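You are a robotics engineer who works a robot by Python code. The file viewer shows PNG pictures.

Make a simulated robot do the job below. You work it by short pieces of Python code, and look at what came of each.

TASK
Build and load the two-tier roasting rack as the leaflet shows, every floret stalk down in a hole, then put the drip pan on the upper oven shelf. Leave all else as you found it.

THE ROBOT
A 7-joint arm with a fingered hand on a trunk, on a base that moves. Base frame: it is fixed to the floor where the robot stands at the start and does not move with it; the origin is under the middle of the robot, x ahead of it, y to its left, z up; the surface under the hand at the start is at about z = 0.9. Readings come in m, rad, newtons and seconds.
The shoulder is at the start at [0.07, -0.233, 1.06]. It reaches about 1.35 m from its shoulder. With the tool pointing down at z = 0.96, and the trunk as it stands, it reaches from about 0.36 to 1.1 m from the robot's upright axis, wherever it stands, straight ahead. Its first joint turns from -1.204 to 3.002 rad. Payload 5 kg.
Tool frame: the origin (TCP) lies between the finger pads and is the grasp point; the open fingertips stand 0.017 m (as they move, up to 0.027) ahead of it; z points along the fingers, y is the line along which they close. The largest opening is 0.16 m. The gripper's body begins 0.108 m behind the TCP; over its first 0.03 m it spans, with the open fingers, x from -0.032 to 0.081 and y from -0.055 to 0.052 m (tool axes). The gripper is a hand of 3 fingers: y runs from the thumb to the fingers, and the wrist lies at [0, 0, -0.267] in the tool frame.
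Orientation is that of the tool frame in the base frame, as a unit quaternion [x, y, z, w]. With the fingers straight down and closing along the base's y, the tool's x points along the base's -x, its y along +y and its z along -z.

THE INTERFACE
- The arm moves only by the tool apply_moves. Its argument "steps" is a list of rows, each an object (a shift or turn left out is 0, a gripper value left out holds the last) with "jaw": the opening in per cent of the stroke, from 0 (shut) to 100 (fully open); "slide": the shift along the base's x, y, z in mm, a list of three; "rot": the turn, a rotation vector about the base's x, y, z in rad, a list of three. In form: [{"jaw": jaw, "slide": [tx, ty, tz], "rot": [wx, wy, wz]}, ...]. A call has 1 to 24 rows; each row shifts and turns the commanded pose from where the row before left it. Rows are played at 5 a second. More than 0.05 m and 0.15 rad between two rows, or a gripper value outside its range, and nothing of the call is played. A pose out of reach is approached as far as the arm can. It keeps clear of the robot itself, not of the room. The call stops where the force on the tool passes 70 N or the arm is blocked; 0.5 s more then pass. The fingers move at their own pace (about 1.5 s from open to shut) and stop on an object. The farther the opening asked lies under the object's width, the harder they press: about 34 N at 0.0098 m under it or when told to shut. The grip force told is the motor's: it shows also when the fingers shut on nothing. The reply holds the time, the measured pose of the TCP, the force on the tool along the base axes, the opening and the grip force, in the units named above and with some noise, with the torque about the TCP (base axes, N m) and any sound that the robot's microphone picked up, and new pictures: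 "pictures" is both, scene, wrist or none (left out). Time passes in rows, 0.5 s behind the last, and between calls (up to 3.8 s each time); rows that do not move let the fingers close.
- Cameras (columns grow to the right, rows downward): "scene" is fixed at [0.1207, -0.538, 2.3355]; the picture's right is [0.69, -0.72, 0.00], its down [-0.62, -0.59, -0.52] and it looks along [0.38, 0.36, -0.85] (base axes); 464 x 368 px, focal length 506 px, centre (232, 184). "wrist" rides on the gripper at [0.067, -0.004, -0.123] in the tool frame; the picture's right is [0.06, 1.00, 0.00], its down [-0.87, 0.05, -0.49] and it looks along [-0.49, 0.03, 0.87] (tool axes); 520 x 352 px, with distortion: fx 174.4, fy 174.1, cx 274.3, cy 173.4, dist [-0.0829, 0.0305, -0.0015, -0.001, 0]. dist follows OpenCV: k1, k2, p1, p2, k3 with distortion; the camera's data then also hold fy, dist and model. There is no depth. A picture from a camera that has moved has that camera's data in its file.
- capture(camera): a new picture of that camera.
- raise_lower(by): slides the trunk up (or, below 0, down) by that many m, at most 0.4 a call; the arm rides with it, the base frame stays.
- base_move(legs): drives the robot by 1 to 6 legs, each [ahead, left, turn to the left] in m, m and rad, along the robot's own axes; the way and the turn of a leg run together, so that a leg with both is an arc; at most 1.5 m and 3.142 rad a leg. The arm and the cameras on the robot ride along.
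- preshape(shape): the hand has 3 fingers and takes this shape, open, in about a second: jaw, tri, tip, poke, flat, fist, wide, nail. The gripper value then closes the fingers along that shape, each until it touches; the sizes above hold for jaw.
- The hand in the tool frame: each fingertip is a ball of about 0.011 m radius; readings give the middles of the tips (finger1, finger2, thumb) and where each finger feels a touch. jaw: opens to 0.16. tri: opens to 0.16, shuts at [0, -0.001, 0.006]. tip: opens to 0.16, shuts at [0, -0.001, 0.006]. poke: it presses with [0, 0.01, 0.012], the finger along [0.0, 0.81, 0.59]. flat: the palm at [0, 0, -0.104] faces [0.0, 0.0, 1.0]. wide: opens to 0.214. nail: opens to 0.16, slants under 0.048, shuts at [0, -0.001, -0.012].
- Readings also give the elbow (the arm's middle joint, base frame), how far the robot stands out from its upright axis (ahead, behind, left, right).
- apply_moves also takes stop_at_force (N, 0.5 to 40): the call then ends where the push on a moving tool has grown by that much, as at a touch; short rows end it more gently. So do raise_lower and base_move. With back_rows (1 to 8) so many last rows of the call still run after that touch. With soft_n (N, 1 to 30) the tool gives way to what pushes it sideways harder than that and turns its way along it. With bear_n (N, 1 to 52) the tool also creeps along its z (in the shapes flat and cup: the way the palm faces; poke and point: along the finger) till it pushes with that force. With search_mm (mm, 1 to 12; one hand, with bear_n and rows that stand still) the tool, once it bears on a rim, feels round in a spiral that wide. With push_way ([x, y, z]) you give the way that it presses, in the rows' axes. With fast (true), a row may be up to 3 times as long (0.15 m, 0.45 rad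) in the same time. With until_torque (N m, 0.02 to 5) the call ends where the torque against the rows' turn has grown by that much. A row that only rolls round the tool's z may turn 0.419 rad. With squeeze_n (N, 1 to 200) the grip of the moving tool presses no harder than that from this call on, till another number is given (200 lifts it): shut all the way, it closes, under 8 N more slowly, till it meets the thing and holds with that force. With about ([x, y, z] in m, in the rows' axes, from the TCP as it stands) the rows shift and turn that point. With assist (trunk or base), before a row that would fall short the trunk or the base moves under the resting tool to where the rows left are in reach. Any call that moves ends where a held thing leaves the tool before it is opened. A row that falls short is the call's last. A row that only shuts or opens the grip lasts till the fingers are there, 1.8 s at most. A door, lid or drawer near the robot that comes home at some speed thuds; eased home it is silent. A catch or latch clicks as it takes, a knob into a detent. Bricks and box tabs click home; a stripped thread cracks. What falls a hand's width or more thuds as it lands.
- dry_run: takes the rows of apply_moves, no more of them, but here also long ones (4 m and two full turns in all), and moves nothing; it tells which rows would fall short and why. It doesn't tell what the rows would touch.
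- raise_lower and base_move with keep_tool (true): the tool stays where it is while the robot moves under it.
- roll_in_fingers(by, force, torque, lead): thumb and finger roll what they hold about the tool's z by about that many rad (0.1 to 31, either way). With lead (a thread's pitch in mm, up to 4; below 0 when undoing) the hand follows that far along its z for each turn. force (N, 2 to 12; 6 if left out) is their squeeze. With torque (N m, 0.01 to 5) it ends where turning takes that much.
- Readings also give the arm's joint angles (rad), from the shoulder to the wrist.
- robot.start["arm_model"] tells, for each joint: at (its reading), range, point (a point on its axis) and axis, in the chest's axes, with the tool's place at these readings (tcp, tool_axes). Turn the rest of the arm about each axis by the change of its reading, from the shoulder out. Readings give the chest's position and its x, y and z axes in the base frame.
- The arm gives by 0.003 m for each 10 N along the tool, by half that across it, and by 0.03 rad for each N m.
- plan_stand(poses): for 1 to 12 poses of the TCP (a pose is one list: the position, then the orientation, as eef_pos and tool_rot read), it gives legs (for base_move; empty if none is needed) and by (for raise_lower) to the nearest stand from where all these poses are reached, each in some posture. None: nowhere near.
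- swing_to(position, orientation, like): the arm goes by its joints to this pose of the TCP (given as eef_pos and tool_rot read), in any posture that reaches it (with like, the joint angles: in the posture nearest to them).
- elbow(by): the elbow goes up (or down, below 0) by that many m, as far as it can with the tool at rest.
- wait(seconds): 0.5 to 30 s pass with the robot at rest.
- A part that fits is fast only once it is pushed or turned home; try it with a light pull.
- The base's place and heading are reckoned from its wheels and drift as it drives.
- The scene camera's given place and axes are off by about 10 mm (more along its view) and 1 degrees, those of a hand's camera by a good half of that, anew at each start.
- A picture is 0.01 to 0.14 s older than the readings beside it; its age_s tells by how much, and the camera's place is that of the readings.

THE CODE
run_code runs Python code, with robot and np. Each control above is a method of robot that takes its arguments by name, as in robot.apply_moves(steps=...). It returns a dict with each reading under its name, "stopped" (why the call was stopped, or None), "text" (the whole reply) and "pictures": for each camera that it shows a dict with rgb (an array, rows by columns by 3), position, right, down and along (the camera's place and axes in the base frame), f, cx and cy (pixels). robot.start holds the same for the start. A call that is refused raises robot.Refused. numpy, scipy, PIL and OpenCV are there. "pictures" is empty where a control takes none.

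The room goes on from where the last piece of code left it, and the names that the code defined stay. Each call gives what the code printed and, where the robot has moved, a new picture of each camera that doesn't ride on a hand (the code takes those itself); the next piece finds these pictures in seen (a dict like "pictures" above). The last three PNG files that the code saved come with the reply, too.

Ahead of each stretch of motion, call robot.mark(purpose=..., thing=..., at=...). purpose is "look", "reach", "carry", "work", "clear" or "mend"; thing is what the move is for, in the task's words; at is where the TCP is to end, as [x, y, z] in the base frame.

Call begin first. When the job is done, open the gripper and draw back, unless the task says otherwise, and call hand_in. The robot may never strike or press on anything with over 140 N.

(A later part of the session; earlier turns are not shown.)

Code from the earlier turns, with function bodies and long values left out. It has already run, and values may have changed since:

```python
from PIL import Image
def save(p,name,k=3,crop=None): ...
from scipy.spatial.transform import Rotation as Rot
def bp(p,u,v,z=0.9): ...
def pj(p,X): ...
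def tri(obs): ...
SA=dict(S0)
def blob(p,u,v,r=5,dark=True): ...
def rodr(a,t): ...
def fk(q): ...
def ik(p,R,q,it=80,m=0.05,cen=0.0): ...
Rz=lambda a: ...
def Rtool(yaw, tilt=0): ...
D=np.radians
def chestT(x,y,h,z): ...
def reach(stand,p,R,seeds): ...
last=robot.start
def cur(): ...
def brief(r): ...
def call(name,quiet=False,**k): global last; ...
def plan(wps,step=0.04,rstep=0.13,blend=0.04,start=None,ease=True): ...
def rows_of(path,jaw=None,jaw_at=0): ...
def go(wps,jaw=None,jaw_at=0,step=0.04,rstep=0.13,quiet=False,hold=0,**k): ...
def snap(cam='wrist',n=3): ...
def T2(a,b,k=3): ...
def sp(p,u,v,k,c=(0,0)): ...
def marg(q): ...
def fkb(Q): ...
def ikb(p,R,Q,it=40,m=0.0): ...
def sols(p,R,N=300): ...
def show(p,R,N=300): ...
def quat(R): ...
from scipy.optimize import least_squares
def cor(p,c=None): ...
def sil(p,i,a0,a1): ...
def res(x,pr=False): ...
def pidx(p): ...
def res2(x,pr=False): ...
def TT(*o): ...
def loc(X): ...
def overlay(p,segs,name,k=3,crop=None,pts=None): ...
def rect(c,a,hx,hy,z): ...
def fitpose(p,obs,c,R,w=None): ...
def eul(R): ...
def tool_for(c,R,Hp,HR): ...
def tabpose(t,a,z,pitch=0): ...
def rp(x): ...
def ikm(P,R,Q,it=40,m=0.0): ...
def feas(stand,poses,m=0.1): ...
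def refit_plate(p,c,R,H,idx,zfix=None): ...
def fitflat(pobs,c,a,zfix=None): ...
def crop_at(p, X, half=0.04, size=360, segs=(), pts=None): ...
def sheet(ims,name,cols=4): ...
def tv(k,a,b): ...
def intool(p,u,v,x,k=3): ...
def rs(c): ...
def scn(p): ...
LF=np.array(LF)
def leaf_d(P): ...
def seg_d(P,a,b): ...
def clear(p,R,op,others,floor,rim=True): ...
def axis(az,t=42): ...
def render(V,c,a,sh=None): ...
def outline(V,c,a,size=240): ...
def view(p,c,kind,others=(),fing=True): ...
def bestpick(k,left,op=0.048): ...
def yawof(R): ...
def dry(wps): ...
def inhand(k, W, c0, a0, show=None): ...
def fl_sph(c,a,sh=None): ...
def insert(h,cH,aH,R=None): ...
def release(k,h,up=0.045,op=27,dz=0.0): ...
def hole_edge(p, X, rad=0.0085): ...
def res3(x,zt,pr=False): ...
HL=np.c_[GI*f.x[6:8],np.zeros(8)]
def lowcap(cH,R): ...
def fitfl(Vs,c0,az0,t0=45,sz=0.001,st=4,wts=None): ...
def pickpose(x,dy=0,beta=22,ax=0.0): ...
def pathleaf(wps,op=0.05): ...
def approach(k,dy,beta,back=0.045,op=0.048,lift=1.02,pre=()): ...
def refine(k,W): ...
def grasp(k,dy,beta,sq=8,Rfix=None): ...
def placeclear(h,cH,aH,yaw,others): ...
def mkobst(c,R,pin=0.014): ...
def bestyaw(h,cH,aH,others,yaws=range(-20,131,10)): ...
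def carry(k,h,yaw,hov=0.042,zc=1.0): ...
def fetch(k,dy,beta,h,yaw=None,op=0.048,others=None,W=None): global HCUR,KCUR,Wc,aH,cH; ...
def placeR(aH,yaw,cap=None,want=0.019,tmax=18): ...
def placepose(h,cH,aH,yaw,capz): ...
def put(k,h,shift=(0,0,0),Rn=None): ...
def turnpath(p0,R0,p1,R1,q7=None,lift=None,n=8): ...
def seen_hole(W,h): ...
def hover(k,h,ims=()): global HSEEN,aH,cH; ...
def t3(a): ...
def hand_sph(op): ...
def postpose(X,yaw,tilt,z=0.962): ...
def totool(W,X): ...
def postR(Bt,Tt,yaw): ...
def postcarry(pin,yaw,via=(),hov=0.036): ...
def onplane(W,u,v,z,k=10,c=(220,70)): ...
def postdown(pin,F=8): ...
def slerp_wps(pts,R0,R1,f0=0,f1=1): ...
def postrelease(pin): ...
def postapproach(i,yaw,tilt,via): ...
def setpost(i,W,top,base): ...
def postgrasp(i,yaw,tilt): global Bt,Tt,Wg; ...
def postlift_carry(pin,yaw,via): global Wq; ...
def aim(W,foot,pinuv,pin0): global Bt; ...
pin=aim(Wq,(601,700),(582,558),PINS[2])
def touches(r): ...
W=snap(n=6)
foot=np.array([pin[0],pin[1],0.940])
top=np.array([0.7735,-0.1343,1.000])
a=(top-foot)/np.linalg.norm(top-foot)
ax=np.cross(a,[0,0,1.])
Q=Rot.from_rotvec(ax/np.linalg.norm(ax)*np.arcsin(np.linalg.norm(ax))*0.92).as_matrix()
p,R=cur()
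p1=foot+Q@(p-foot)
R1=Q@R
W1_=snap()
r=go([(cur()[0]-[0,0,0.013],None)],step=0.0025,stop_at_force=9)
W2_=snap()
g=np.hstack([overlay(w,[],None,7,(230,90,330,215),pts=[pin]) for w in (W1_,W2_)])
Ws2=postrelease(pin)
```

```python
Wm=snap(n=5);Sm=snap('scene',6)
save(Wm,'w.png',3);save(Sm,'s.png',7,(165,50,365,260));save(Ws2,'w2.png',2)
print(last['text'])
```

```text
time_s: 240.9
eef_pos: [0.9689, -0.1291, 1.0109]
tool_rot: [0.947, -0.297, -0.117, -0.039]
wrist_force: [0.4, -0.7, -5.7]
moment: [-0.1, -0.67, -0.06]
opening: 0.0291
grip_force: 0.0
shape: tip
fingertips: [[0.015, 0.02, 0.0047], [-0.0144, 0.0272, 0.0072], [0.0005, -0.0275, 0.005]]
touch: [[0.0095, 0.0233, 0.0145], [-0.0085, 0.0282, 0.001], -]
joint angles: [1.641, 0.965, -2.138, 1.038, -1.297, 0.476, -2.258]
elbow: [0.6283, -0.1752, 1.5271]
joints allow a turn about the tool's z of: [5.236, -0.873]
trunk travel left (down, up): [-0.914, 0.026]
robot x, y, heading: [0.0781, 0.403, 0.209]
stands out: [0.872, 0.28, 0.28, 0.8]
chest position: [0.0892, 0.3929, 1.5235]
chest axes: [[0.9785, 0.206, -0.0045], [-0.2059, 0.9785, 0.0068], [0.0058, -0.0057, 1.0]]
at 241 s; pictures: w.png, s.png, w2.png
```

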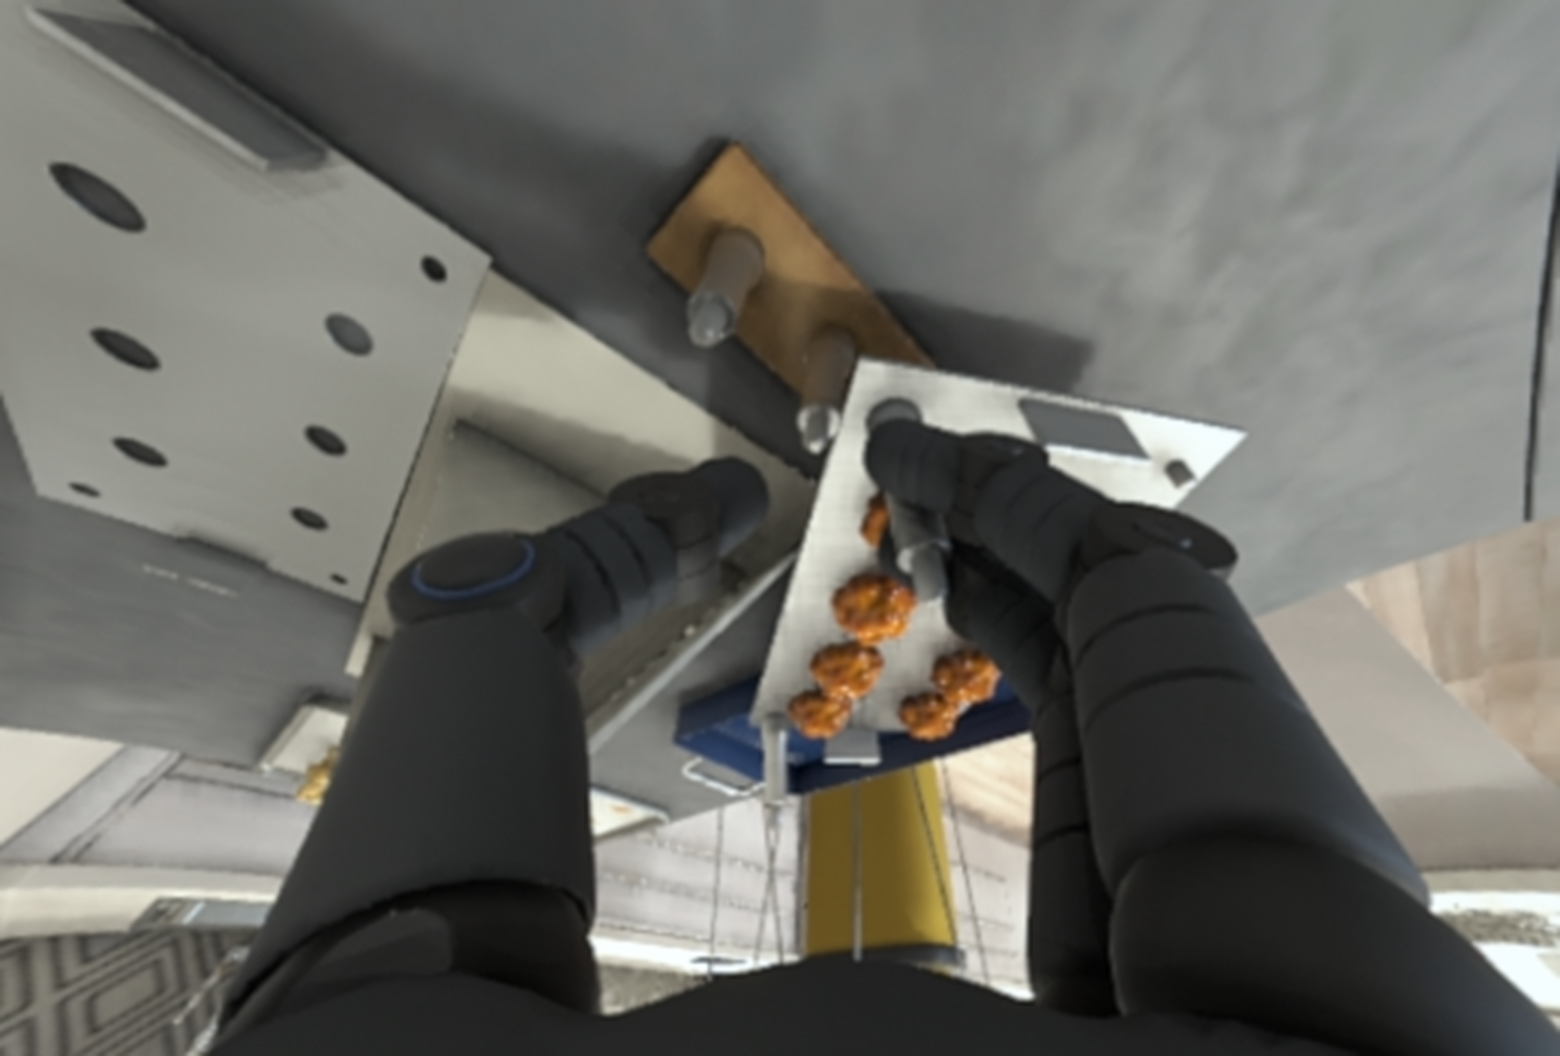

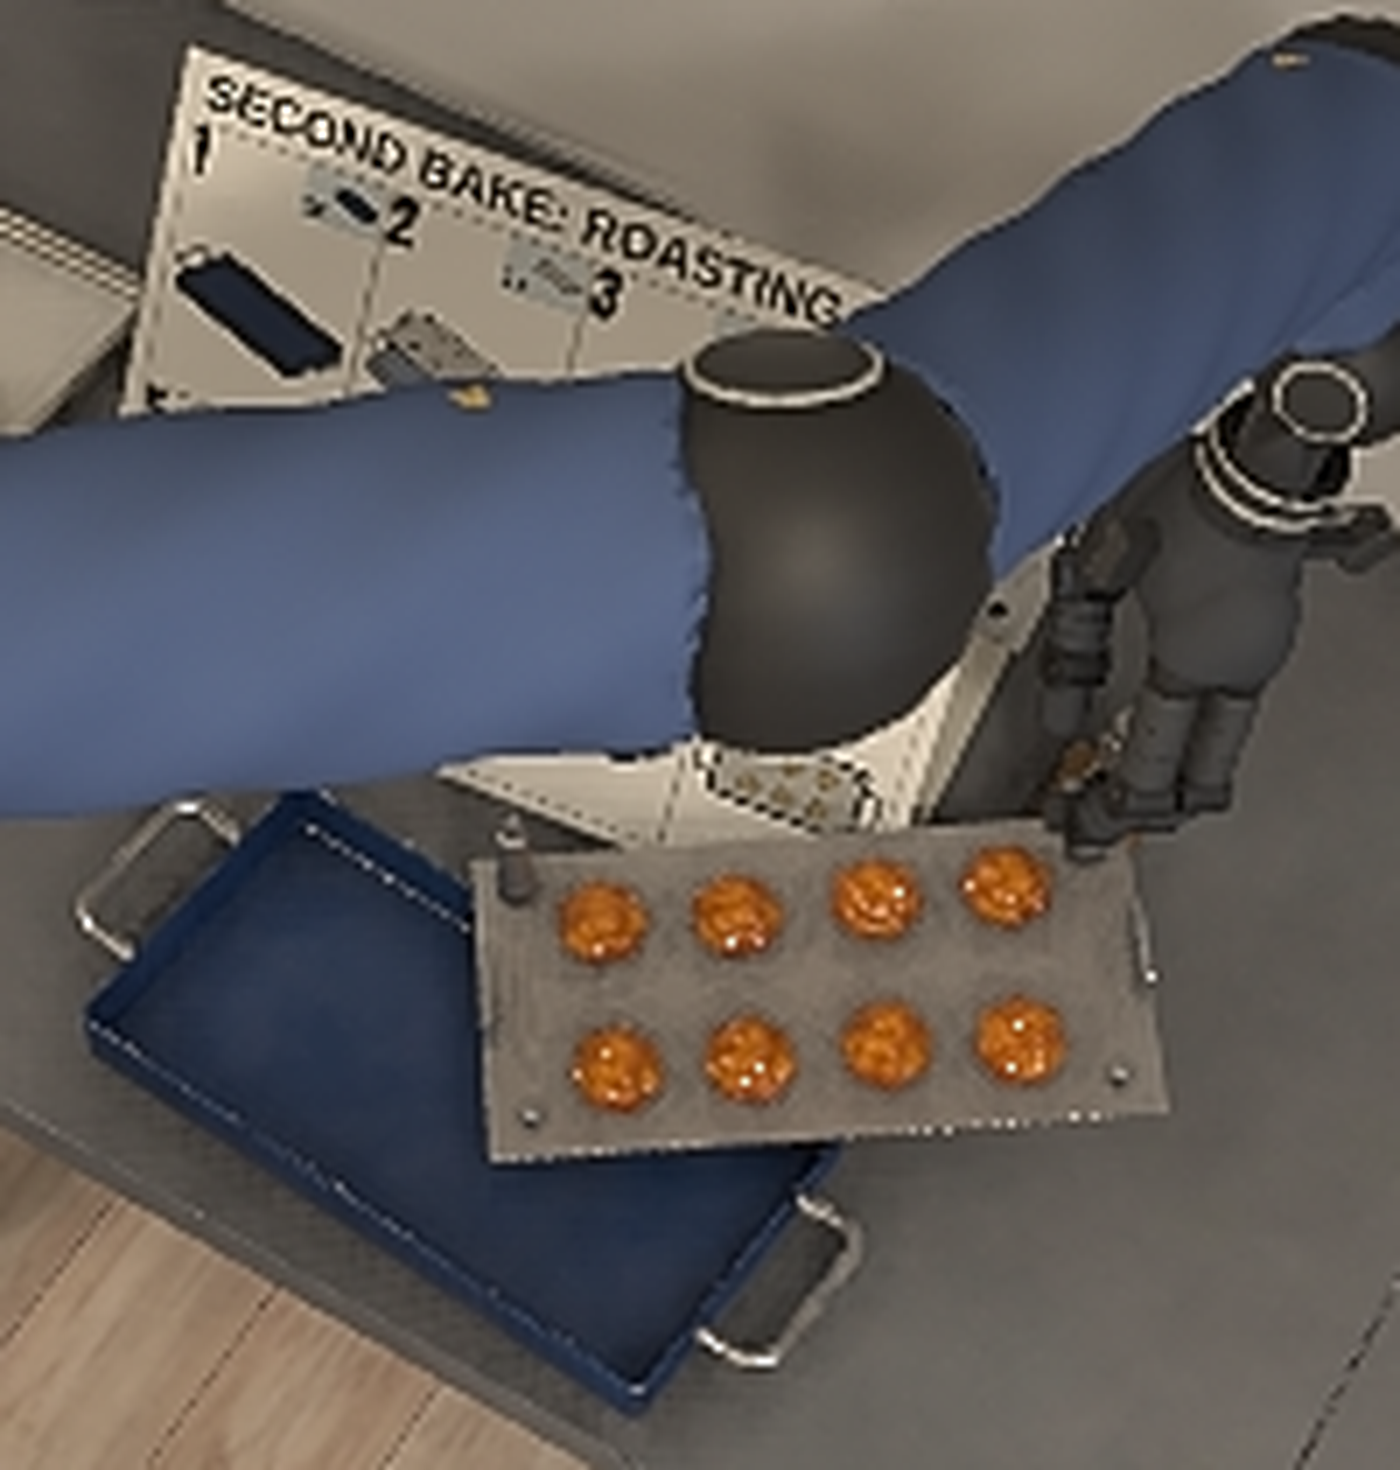

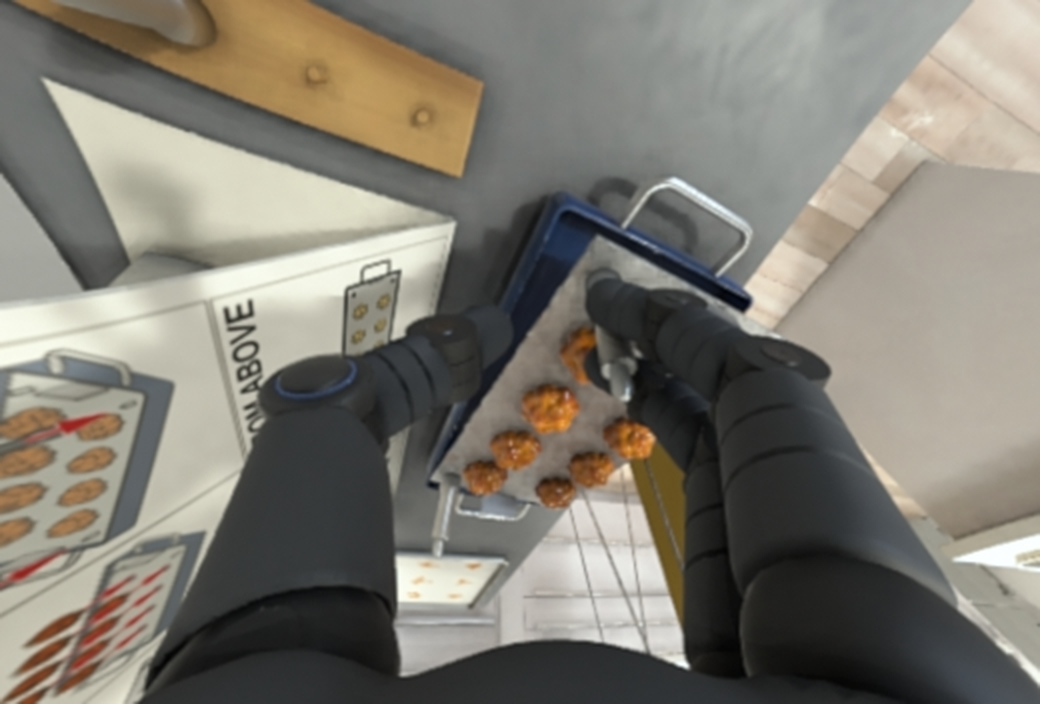

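```python
Sc=scn(Sm);cs=(165,50)
ow=[((.151,.075,0),sp(0,860,361,3)),((.151,-.075,0),sp(0,1247,433,3)),((-.151,.075,0),sp(0,751,722,3)),((.132,.058,0),sp(0,783,705,10,(220,70))),((.147,.02,0),sp(0,1018,399,3))]
os_=[((-.151,.075,0),sp(0,470,862,7,cs)),((-.151,-.075,0),sp(0,490,1163,7,cs)),((.151,-.075,0),sp(0,1170,1110,7,cs))]
def fit2(ow,os_,W,Sc,c,R):
    pc=cor(W)
    def r(x):
        Rr=Rot.from_rotvec(x[3:]).as_matrix()@R
        return np.concatenate([pj(pc,x[:3]+Rr@np.array(X))[0]-uv for X,uv in ow]+[0.7*(pj(Sc,x[:3]+Rr@np.array(X))[0]-uv) for X,uv in os_])
    f=least_squares(r,np.r_[c,0,0,0],x_scale=0.001);return f.x[:3],Rot.from_rotvec(f.x[3:]).as_matrix()@R,np.round(f.fun,1)
cM,RM,e=fit2(ow,os_,Wm,Sc,np.array([0.82,-0.1,0.95]),Rz(D(-45)));print(cM,eul(RM),e)
print('corners',np.array([cM+RM@[sx*.151,sy*.075,0] for sx,sy in[(1,1),(1,-1),(-1,-1),(-1,1)]]))
print('post in tool',totool(Wm,cM+RM@[.132,.058,0]),totool(Wm,cM+RM@[.132,.058,0.06]))
old=[bp(scn(SA),*sp(0,u,v,10,(168,150)),0.936) for u,v in [(95,445),(912,958),(385,100)]]
new=[bp(Sc,*sp(0,u,v,7,cs),0.936) for u,v in [(86,1020),(637,1393),(305,785)]]
print(np.array(old),np.array(new))
print('leaflet',bp(Sc,*sp(0,191,45,7,cs),1.17),bp(Sc,*sp(0,870,292,7,cs),1.17),bp(Sc,*sp(0,440,772,7,cs),0.9),bp(Sc,*sp(0,635,843,7,cs),0.9),LF)
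print('leaflet foot corner', bp(cor(Ws2),*sp(0,455,222,2),0.9))
overlay(Sc,[[cM+RM@[sx*.151,sy*.075,0] for sx,sy in[(1,1),(1,-1),(-1,-1),(-1,1),(1,1)]]],'s.png',7,(165,130,365,260))
```

```text
[ 0.825  -0.1003  0.9528] [-43.7  -4.9   5. ] [ 0.1  0.3  0.1 -0.3  0.1 -0.1  0.  -0.6 -0.1  0.4 -0.3 -0.2 -0.5 -0.2  0.  -0.5]
corners [[ 0.985  -0.1499  0.972 ]
 [ 0.8826 -0.2587  0.9591]
 [ 0.665  -0.0508  0.9335]
 [ 0.7675  0.058   0.9465]]
post in tool [0.0141 0.0218 0.0396] [-0.0061  0.026  -0.0167]
[[ 0.595   0.1317  0.936 ]
 [ 0.6424 -0.1749  0.936 ]
 [ 0.7511  0.1579  0.936 ]] [[ 0.5915  0.1288  0.936 ]
 [ 0.6281 -0.175   0.936 ]
 [ 0.7498  0.1469  0.936 ]]
leaflet [0.8943 0.3494 1.17  ] [0.9935 0.0337 1.17  ] [0.8158 0.1226 0.9   ] [0.8507 0.0267 0.9   ] [[ 0.8367 -0.1075  0.9   ]
 [ 0.7513  0.3076  0.9   ]
 [ 0.8939  0.328   1.17  ]
 [ 0.9789 -0.0802  1.17  ]]
leaflet foot corner [ 0.8342 -0.1039  0.9   ]
at 241 s; pictures: s.png
```

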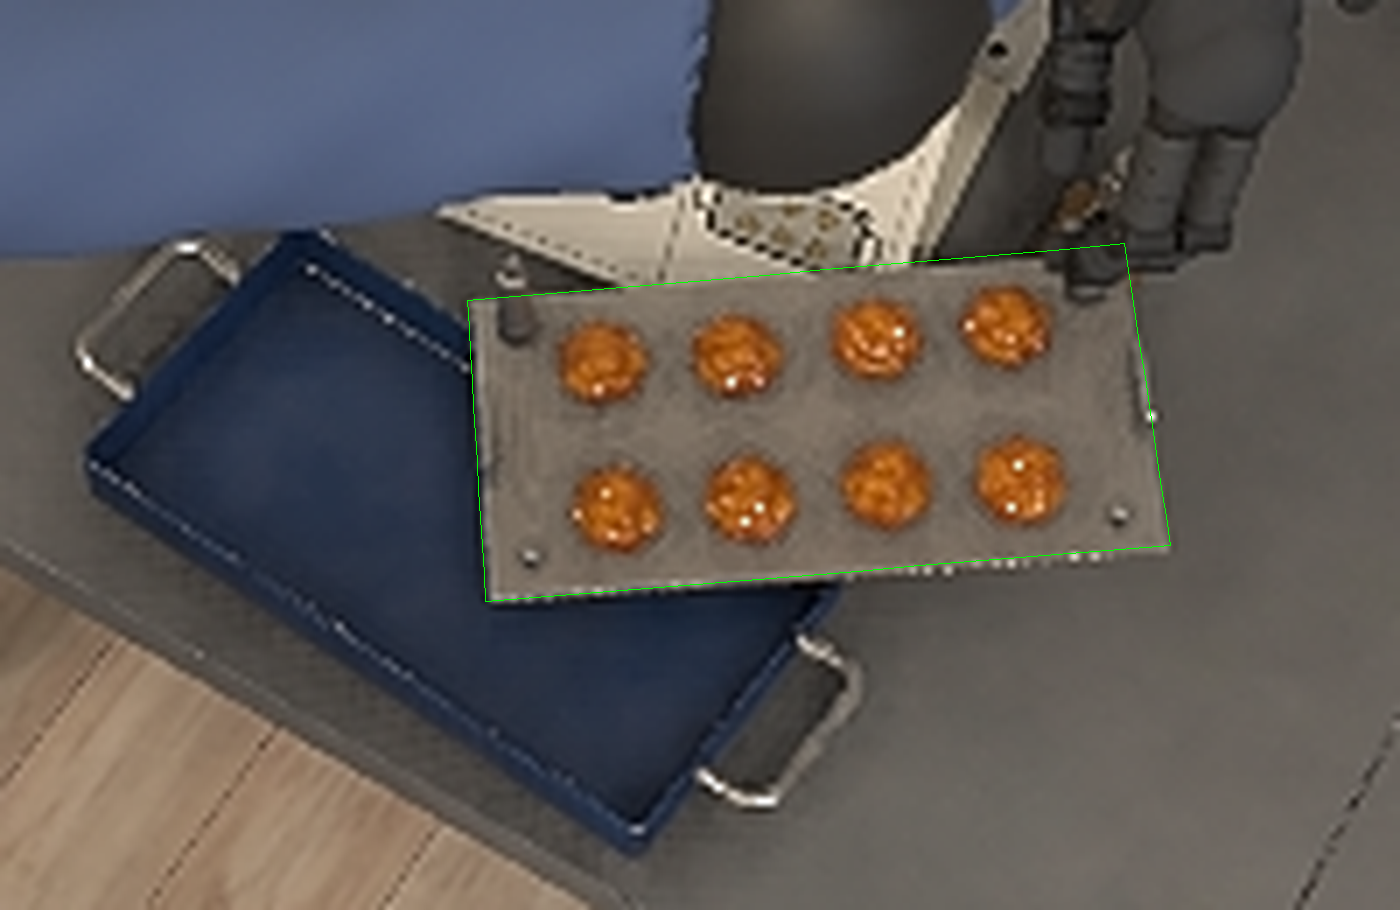

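```python
HR=Wm['R'].T@RM;Hp=totool(Wm,cM)
gp=np.array([.132,.058,0.0])
def by_post(X,yaw,tilt=np.eye(3)):
    R=tilt@Rz(D(yaw));return tool_for(np.array(X)-R@gp,R,Hp,HR)
g0=cM+RM@gp;print(g0)
robot.mark(purpose='mend',thing='lower rack plate',at=[0.79,-0.14,0.98])
w=[by_post(g0+[-0.008,-0.010,0.010],-44.5),by_post(g0+[-0.035,-0.02,0.016],-48)]
print(dry(w))
go(w,step=0.008,rstep=0.025,hold=3)
Wm2=snap(n=4);Sm2=snap('scene',5)
c_=Wm2['tcp']+Wm2['R']@Hp;R_=Wm2['R']@HR
out=lambda c,R:[c+R@[sx*.151,sy*.075,0] for sx,sy in[(1,1),(1,-1),(-1,-1),(-1,1),(1,1)]]
overlay(Wm2,[out(c_,R_)],'w.png',5,(200,90,460,290));overlay(scn(Sm2),[out(c_,R_)],'s.png',7,(165,130,365,260))
```

```text
[ 0.9598 -0.1491  0.969 ]
every row is in reach
t 244.7 pos [0.939, -0.1501, 1.0268] F [0.2, 0.6, 0.2] M [-0.03, -0.01, 0.01] open 0.029 grip 0.0 q [ 1.67  0.91 -2.26  0.94 -1.4   0.64 -2.29] stopped None
  > mean force: [-0.22, 0.08, -0.46]
  > joints allow a turn about the tool's z of: [5.236, -0.698]
at 245 s; pictures: scene, w.png, s.png
```

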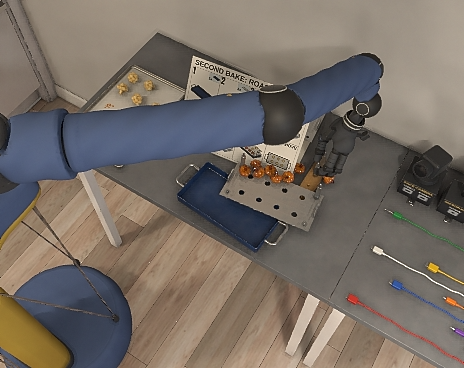

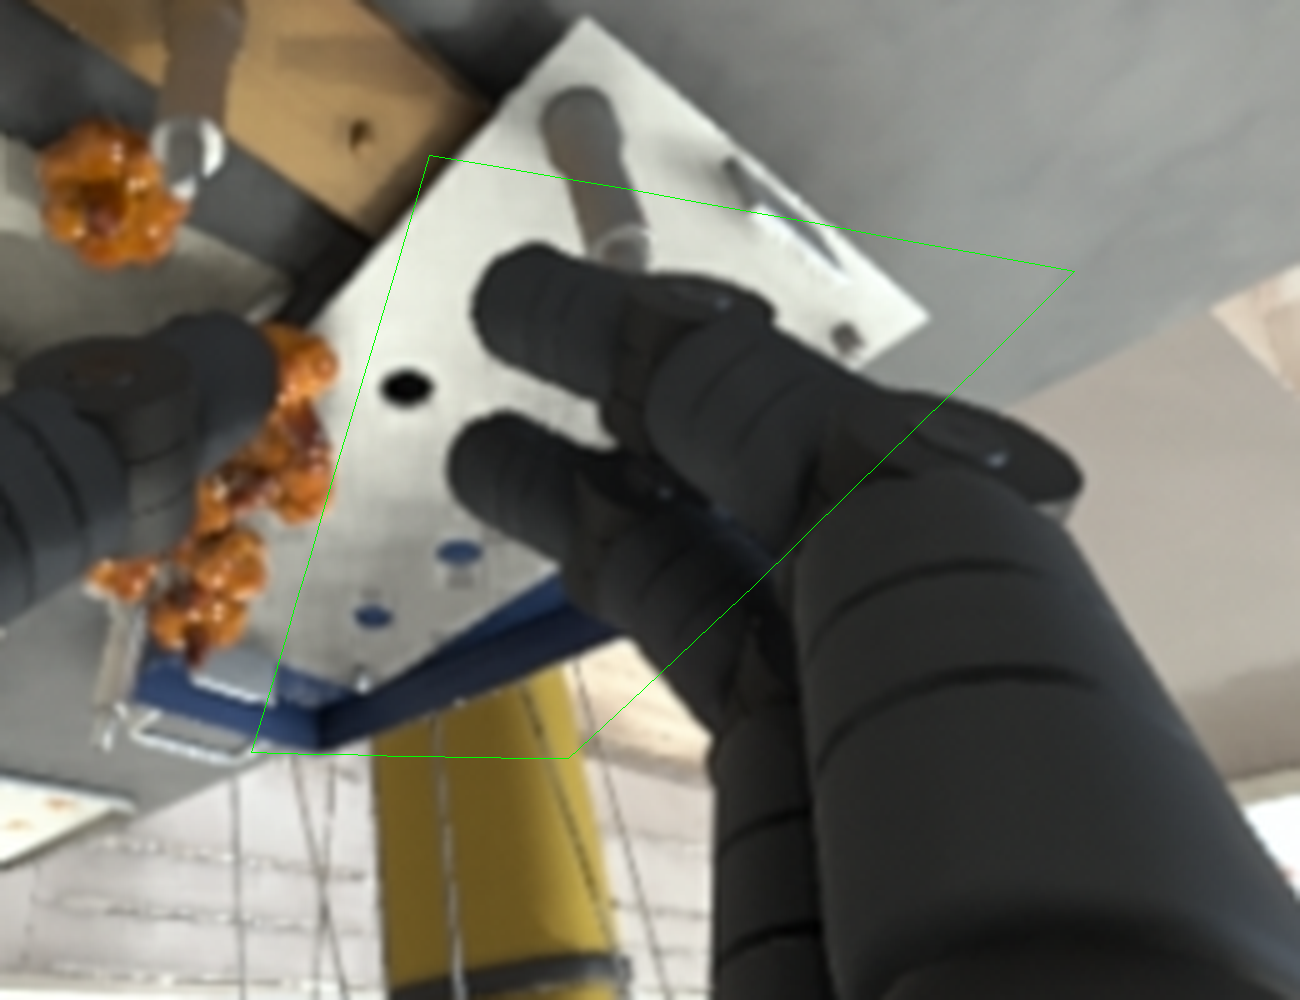

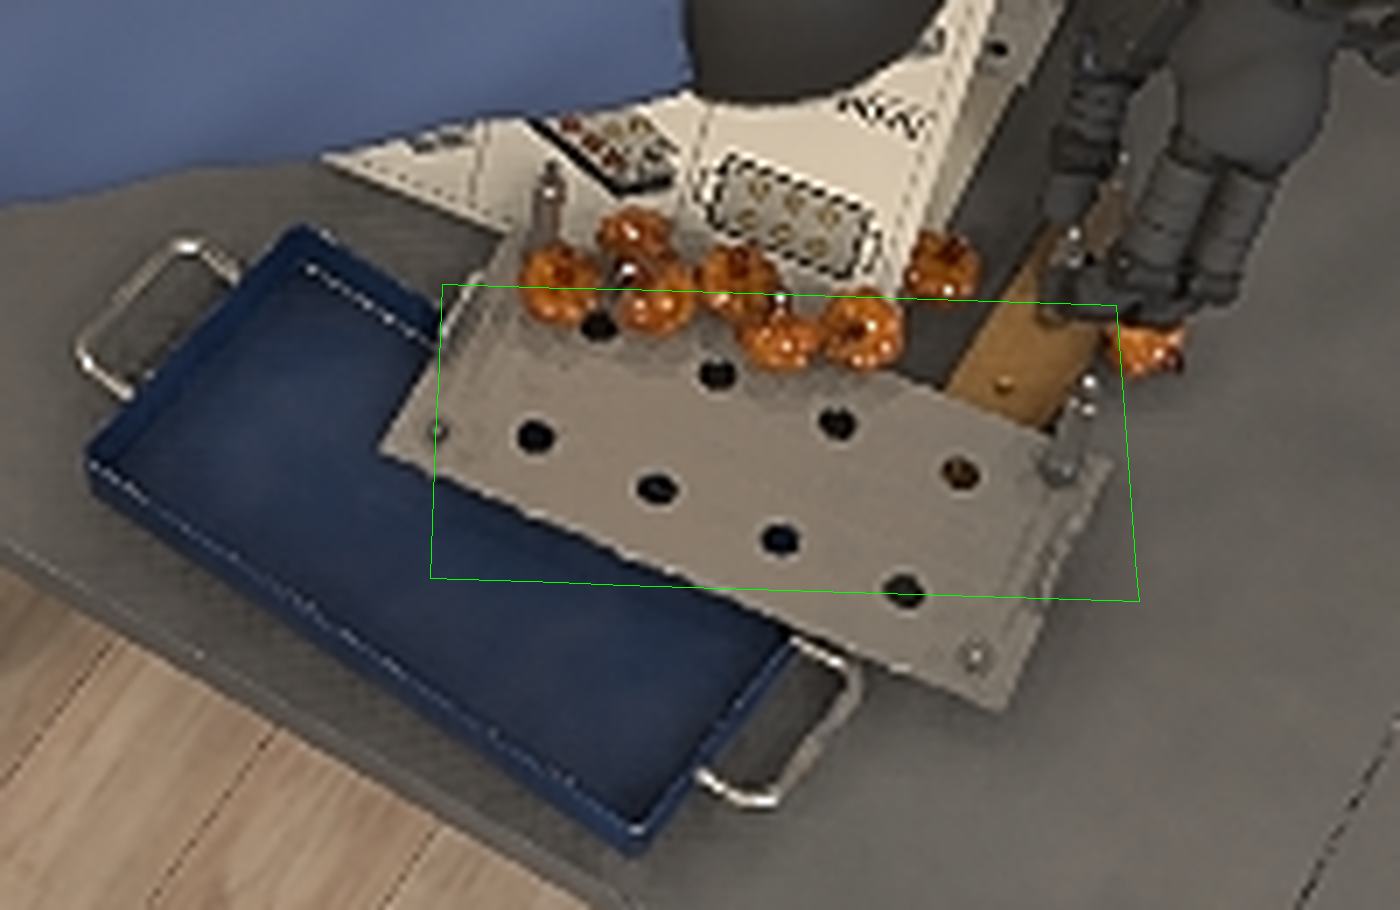

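```python
save(Wm2,'w.png',3);save(Sm2,'s.png',11,(210,130,350,245))
Sc=scn(Sm2);cs2=(165,130)
os_=[(HL[i],sp(0,u,v,7,cs2)) for i,u,v in [(7,536,437),(5,657,489),(3,780,540),(1,905,591),(6,598,327),(4,717,375),(2,838,424),(0,961,473)]]+[((-.151,-.075,0),sp(0,378,450,7,cs2)),((.151,-.075,0),sp(0,1000,712,7,cs2))]
cw=(200,90)
ow=[((.151,.075,0),sp(0,586,15,5,cw)),((.151,-.075,0),sp(0,932,318,5,cw)),(HL[2],sp(0,407,388,5,cw)),(HL[5],sp(0,459,552,5,cw)),(HL[7],sp(0,373,616,5,cw))]
cM,RM,e=fit2(ow,os_,Wm2,Sc,np.array([0.8,-0.1,0.94]),Rz(D(-65)));print(cM,eul(RM),e)
print(np.array(out(cM,RM)))
```

```text
[ 0.8003 -0.0857  0.9361] [-71.5   1.   -7.3] [ 0.1  0.1 -0.1 -0.   0.3 -0.5  0.5 -0.1  0.3 -0.2 -0.5 -0.2 -0.3 -0.3 -0.2 -0.3 -0.  -0.1 -0.2 -0.4 -0.1 -0.3 -0.1 -0.3 -0.  -0.2 -0.3 -0.3  0.3
 -0.3]
[[ 0.9186 -0.2052  0.9239]
 [ 0.7776 -0.2527  0.9429]
 [ 0.6819  0.0337  0.9483]
 [ 0.8229  0.0812  0.9292]
 [ 0.9186 -0.2052  0.9239]]
at 245 s; pictures: w.png, s.png
```

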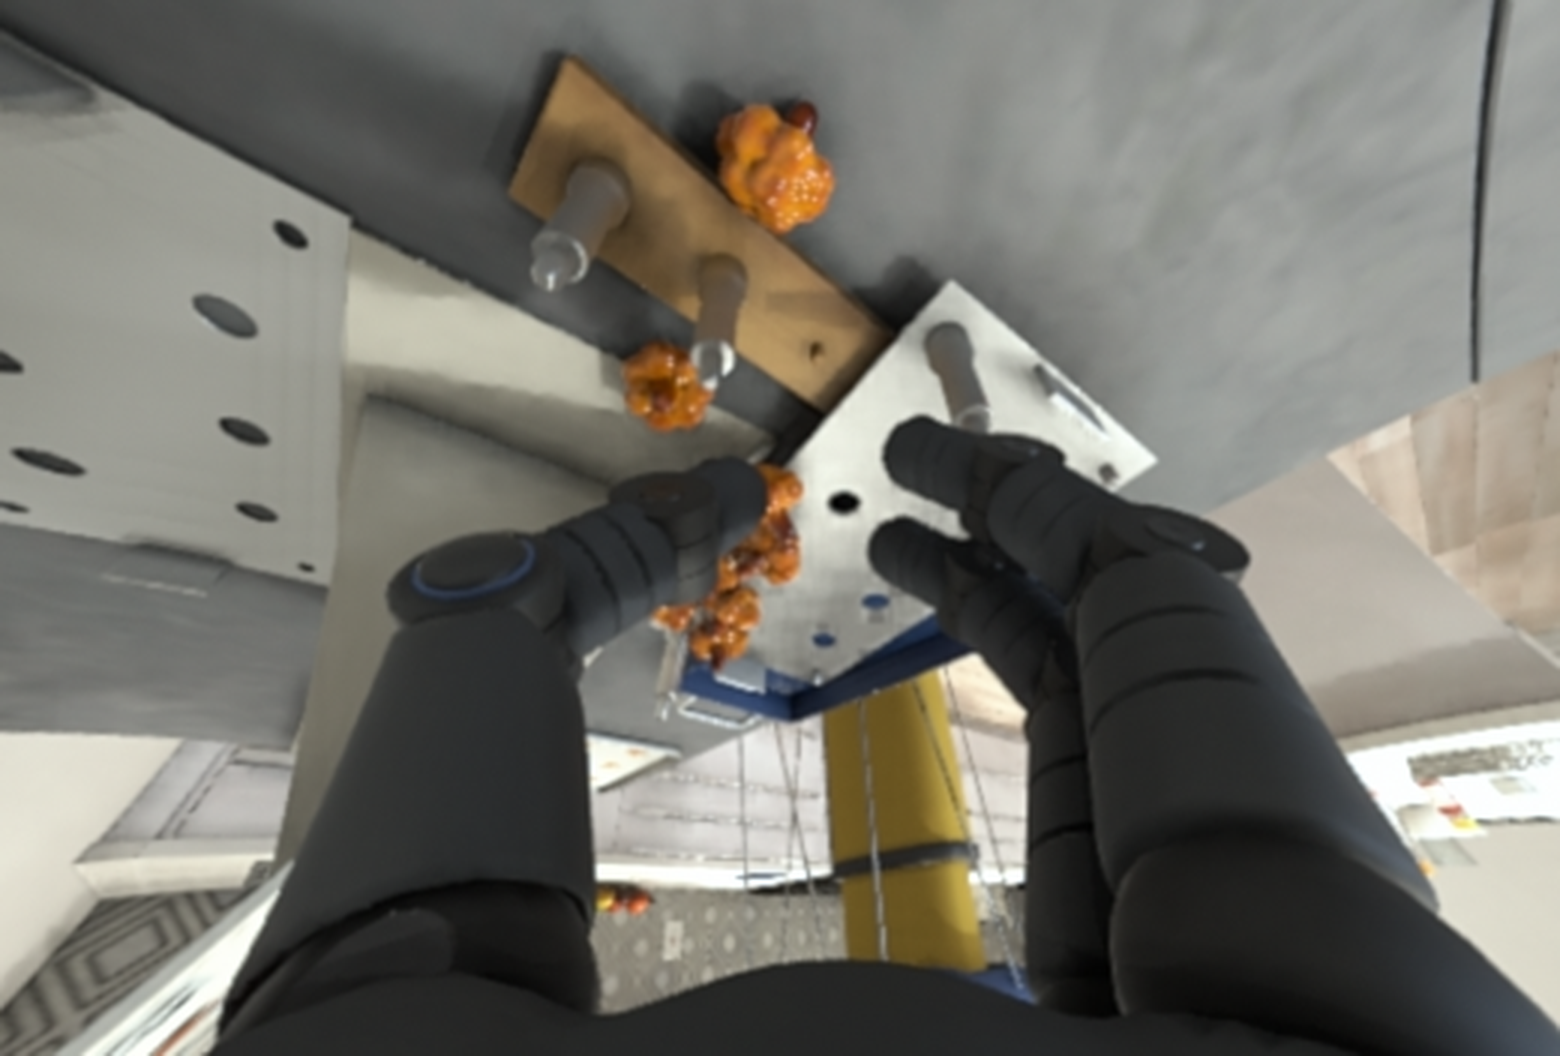

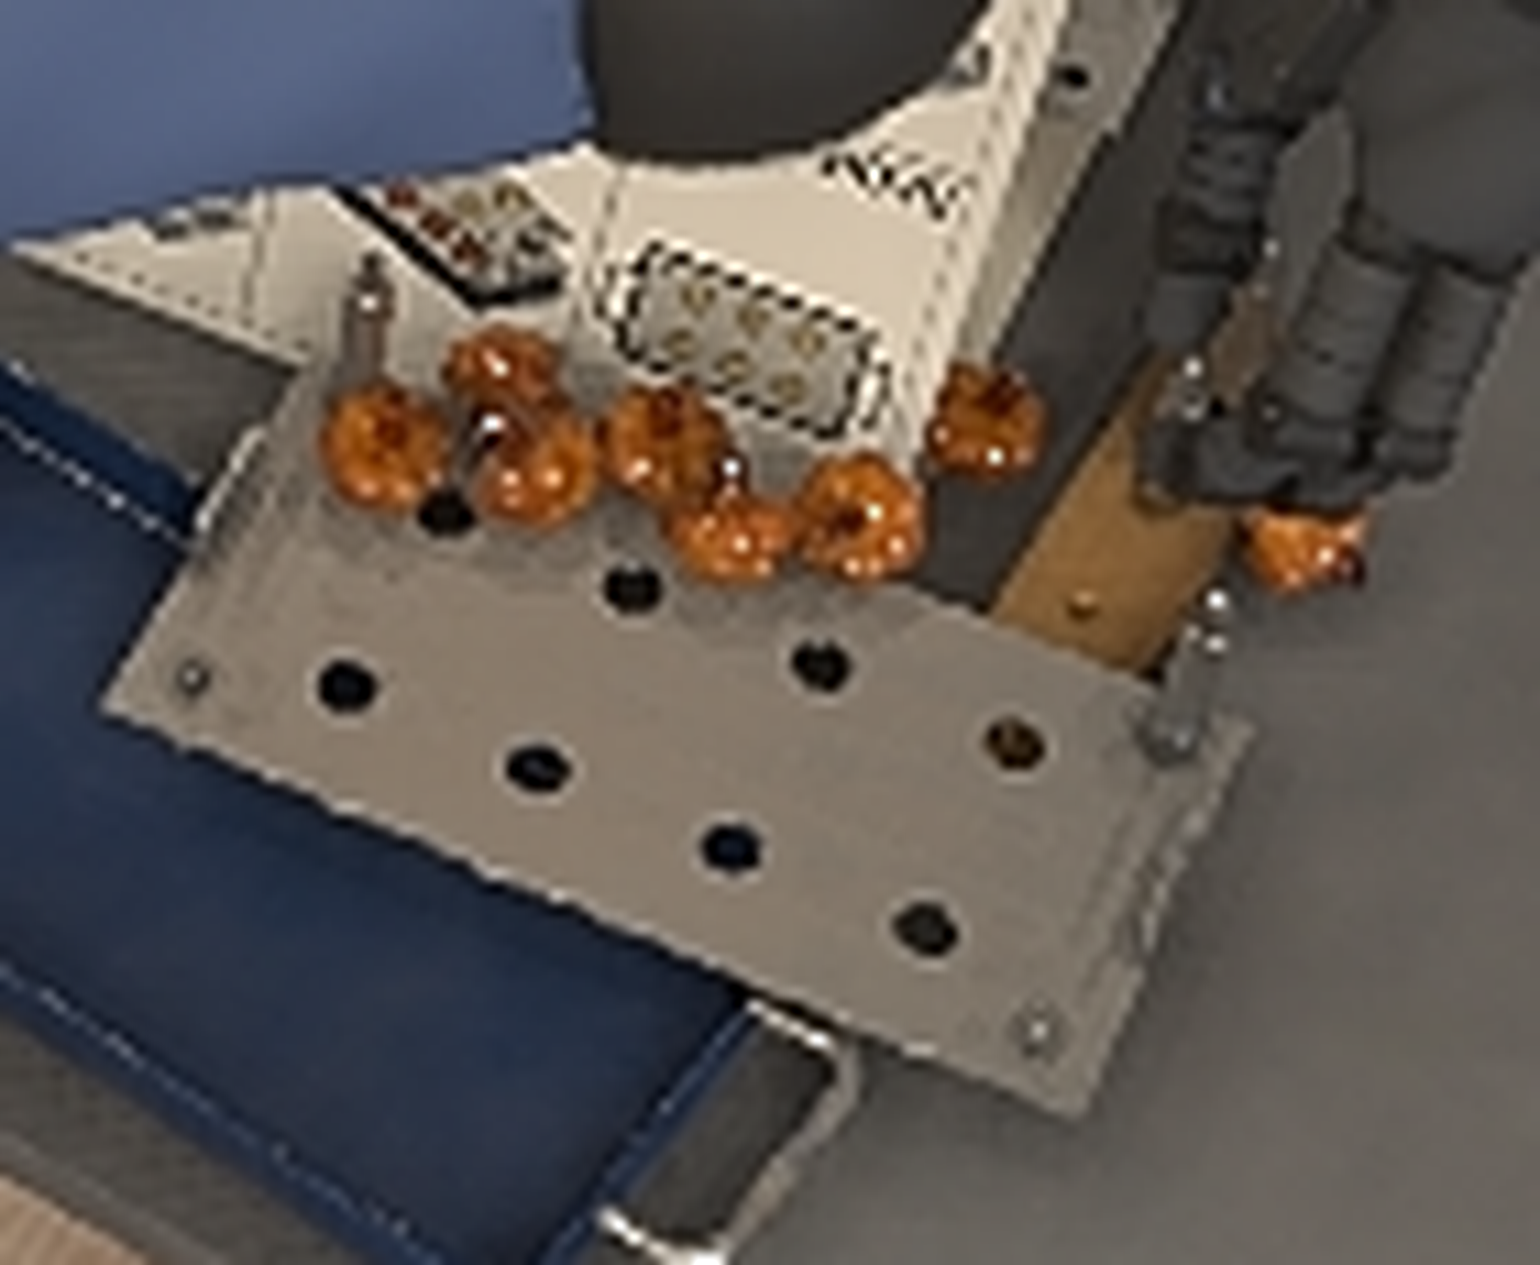

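```python
LF0=LF.copy()
def setleaf(ang,tl):
    global LF
    LF=(LF0-LF0[2])@Rz(D(ang)).T+np.r_[tl,1.17]
setleaf(5.9,[0.8943,0.3494]);print(LF,[bp(Sc,*sp(0,u,v,11,(210,130)),0.9) for u,v in [(10,248),(310,360)]])
p0,R0=cur();R=Rtool(D(70),D(8))
wps=slerp_wps([p0,p0+[-0.03,-0.02,0.025],np.array([0.83,-0.12,1.055]),np.array([0.795,-0.02,1.045])],R0,R)
print(dry(wps),pathleaf(wps,0.09))
robot.mark(purpose='mend',thing='glazed florets',at=[0.795,-0.02,1.045])
go(wps,jaw=60,jaw_at=2)
Wn1=snap(n=5);save(Wn1,'w.png',5,(130,30,430,300))
```

```text
[[ 0.8822 -0.0897  0.9   ]
 [ 0.7546  0.3144  0.9   ]
 [ 0.8943  0.3494  1.17  ]
 [ 1.0208 -0.048   1.17  ]] [array([0.7988, 0.1869, 0.9   ]), array([0.8327, 0.0906, 0.9   ])]
every row is in reach 0.0337793148435076
t 248.1 pos [0.7961, -0.0199, 1.0442] F [0.2, -0.6, 0.0] M [-0.05, 0.01, -0.01] open 0.0945 grip 0.1 q [ 1.67  1.37 -1.95  1.92 -1.18 -0.01 -0.5 ] stopped None
  > joints allow a turn about the tool's z of: [3.491, -2.443]
at 248 s; pictures: scene, w.png
```

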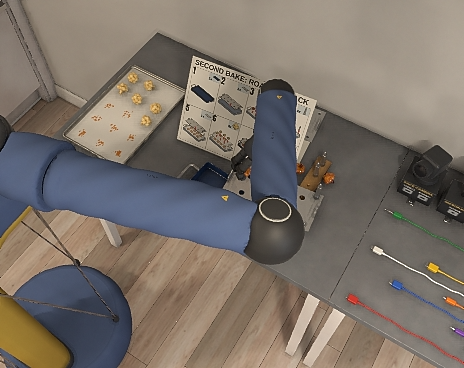

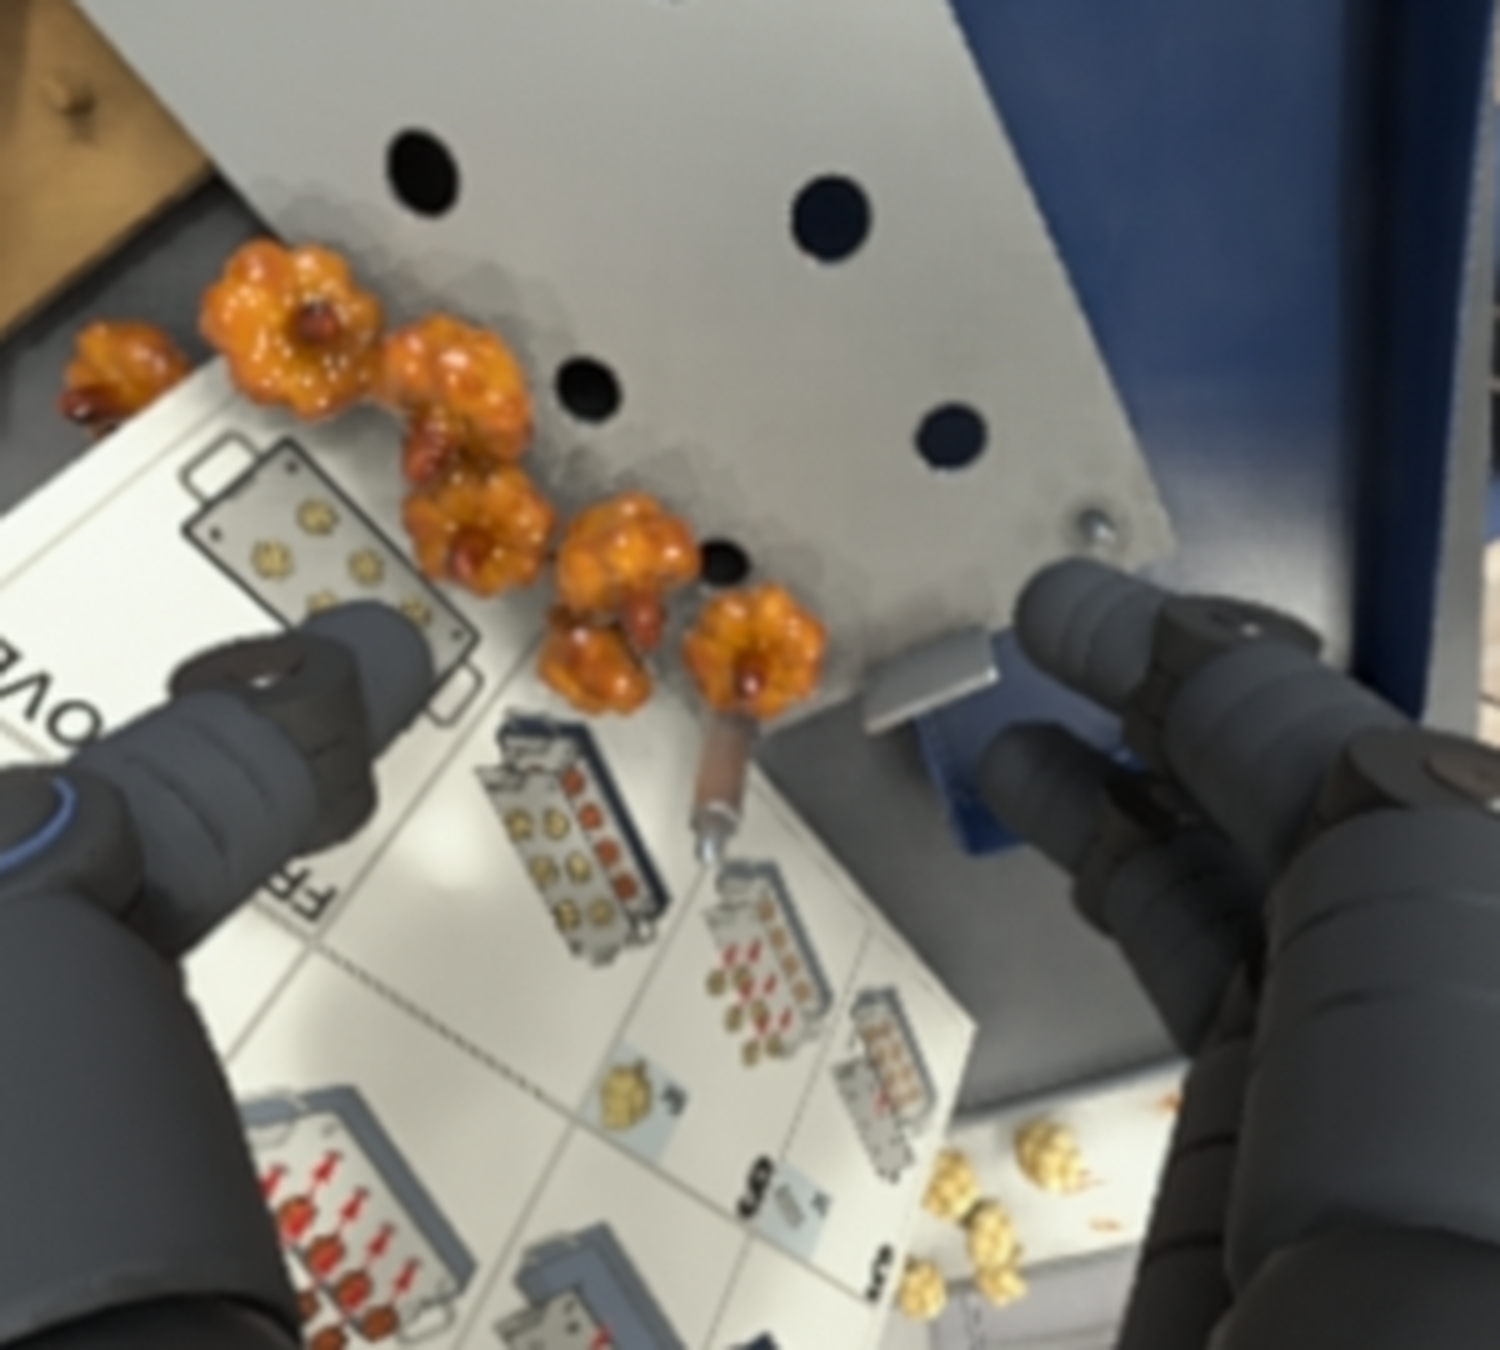

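```python
cS=(210,130);cW=(130,30);pn=cor(Wn1)
MF={}
for n,sc,st_,wc,wt in [('A',(862,515),(848,520),(293,328),(316,322)),('B',(730,540),(732,467),(458,385),(424,462)),('C',(663,440),(672,400),(478,525),(467,556)),('D',(540,468),(490,425),(627,548),(646,630)),('E',(502,362),(510,400),(595,672),(565,622)),('F',(383,445),(388,428),(754,652),(750,685)),('G',(985,420),(992,388),(125,365),(80,404))]:
    c,e=tri([(Sc,*sp(0,*sc,11,cS)),(pn,*sp(0,*wc,5,cW))]);t,e2=tri([(Sc,*sp(0,*st_,11,cS)),(pn,*sp(0,*wt,5,cW))])
    # with known length
    def r(x):
        a=axis(x[3],x[4]);return np.r_[pj(Sc,x[:3])[0]-sp(0,*sc,11,cS),pj(pn,x[:3])[0]-sp(0,*wc,5,cW),pj(Sc,x[:3]+0.023*a)[0]-sp(0,*st_,11,cS),pj(pn,x[:3]+0.023*a)[0]-sp(0,*wt,5,cW)]
    f=min((least_squares(r,np.r_[c,a,tt],x_scale=[1e-3]*3+[5,5]) for a in (0,120,240) for tt in (60,150)),key=lambda f:f.cost)
    MF[n]=f.x;print(n,c,t-c,'fit',f.x,axis(*f.x[3:]),round(f.cost,2),'in plate',RM.T@(f.x[:3]-cM),'leaf',leaf_d(f.x[None,:3]))
pm=cor(Wm2)
print('G',tri([(Sc,*sp(0,985,420,11,cS)),(pm,*sp(0,668,386,3))]),'H',tri([(Sc,*sp(0,1300,545,11,cS)),(pm,*sp(0,775,168,3))]),tri([(Sc,*sp(0,1350,575,11,cS)),(pm,*sp(0,803,115,3))]))
print('leaflet corners',bp(pn,*sp(0,977,1025,5,cW),0.9),bp(pn,*sp(0,760,760,5,cW),0.9),bp(pm,*sp(0,774,437,3),0.9),bp(pm,*sp(0,352,230,3),0.9))
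print('upper plate',bp(pm,*sp(0,352,217,3),0.903),bp(pm,*sp(0,290,233,3),0.903),bp(pm,*sp(0,225,316,3),0.903),bp(pm,*sp(0,306,567,3),0.903))
```

```text
A [ 0.8821 -0.0844  0.9469] [-0.008  -0.0001  0.0057] fit [   0.8856   -0.0837    0.9408  365.1087 -140.0381] [-0.6397 -0.0572  0.7665] 0.24 in plate [0.0251 0.0803 0.0155] leaf [0.0149]
B [ 0.8546 -0.0584  0.936 ] [0.0141 0.0131 0.0095] fit [ 0.854  -0.059   0.9379 41.9515 95.2102] [0.7406 0.6657 0.0908] 0.05 in plate [-0.0084  0.0587  0.0093] leaf [0.0335]
C [ 0.865  -0.0227  0.9397] [-0.0236 -0.0187  0.0679] fit [  0.8571  -0.0295   0.958   27.8591 189.3978] [-0.1444 -0.0763  0.9866] 0.32 in plate [-0.0357  0.0684  0.0302] leaf [0.0326]
D [ 0.8244 -0.0101  0.9551] [ 0.003   0.0236 -0.0017] fit [ 0.8248 -0.0101  0.9526 84.67   98.3375] [0.0919 0.9852 0.145 ] 0.49 in plate [-0.0642  0.0449  0.0213] leaf [0.052]
E [0.8495 0.0283 0.9457] [ 0.0296  0.0199 -0.0748] fit [  0.8567   0.0387   0.9271 134.3262 330.0063] [ 0.3493 -0.3576 -0.8661] 2.14 in plate [-0.0999  0.0936  0.0012] leaf [0.0002]
F [0.8015 0.032  0.95  ] [ 0.0005 -0.0008  0.0138] fit [  0.8022   0.0343   0.9458 -92.8733 168.2433] [-0.0102 -0.2035  0.979 ] 0.83 in plate [-0.1134  0.0386  0.0127] leaf [0.056]
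G [ 0.934  -0.0882  0.9402] [0.0043 0.0024 0.014 ] fit [  0.9364  -0.0883   0.9348 280.6204 186.2322] [-0.02    0.1067  0.9941] 0.67 in plate [0.0456 0.1273 0.0159] leaf [0.033]
G (array([ 0.9495, -0.0783,  0.9172]), [array([-0.2, -0.3]), array([ 0.8, -0.5])]) H (array([ 0.986 , -0.172 ,  0.9059]), [array([-0.2, -0.1]), array([ 0.5, -0.6])]) (array([ 0.9915, -0.1887,  0.8999]), [array([-0.,  0.]), array([-0.,  0.])])
leaflet corners [0.7547 0.3223 0.9   ] [0.819  0.1128 0.9   ] [ 0.8834 -0.0852  0.9   ] [ 1.0696 -0.0264  0.9   ]
upper plate [ 1.0709 -0.034   0.903 ] [ 1.0823 -0.0095  0.903 ] [1.0868 0.0512 0.903 ] [1.0028 0.2438 0.903 ]
at 248 s; pictures: none, as the robot has not moved
```

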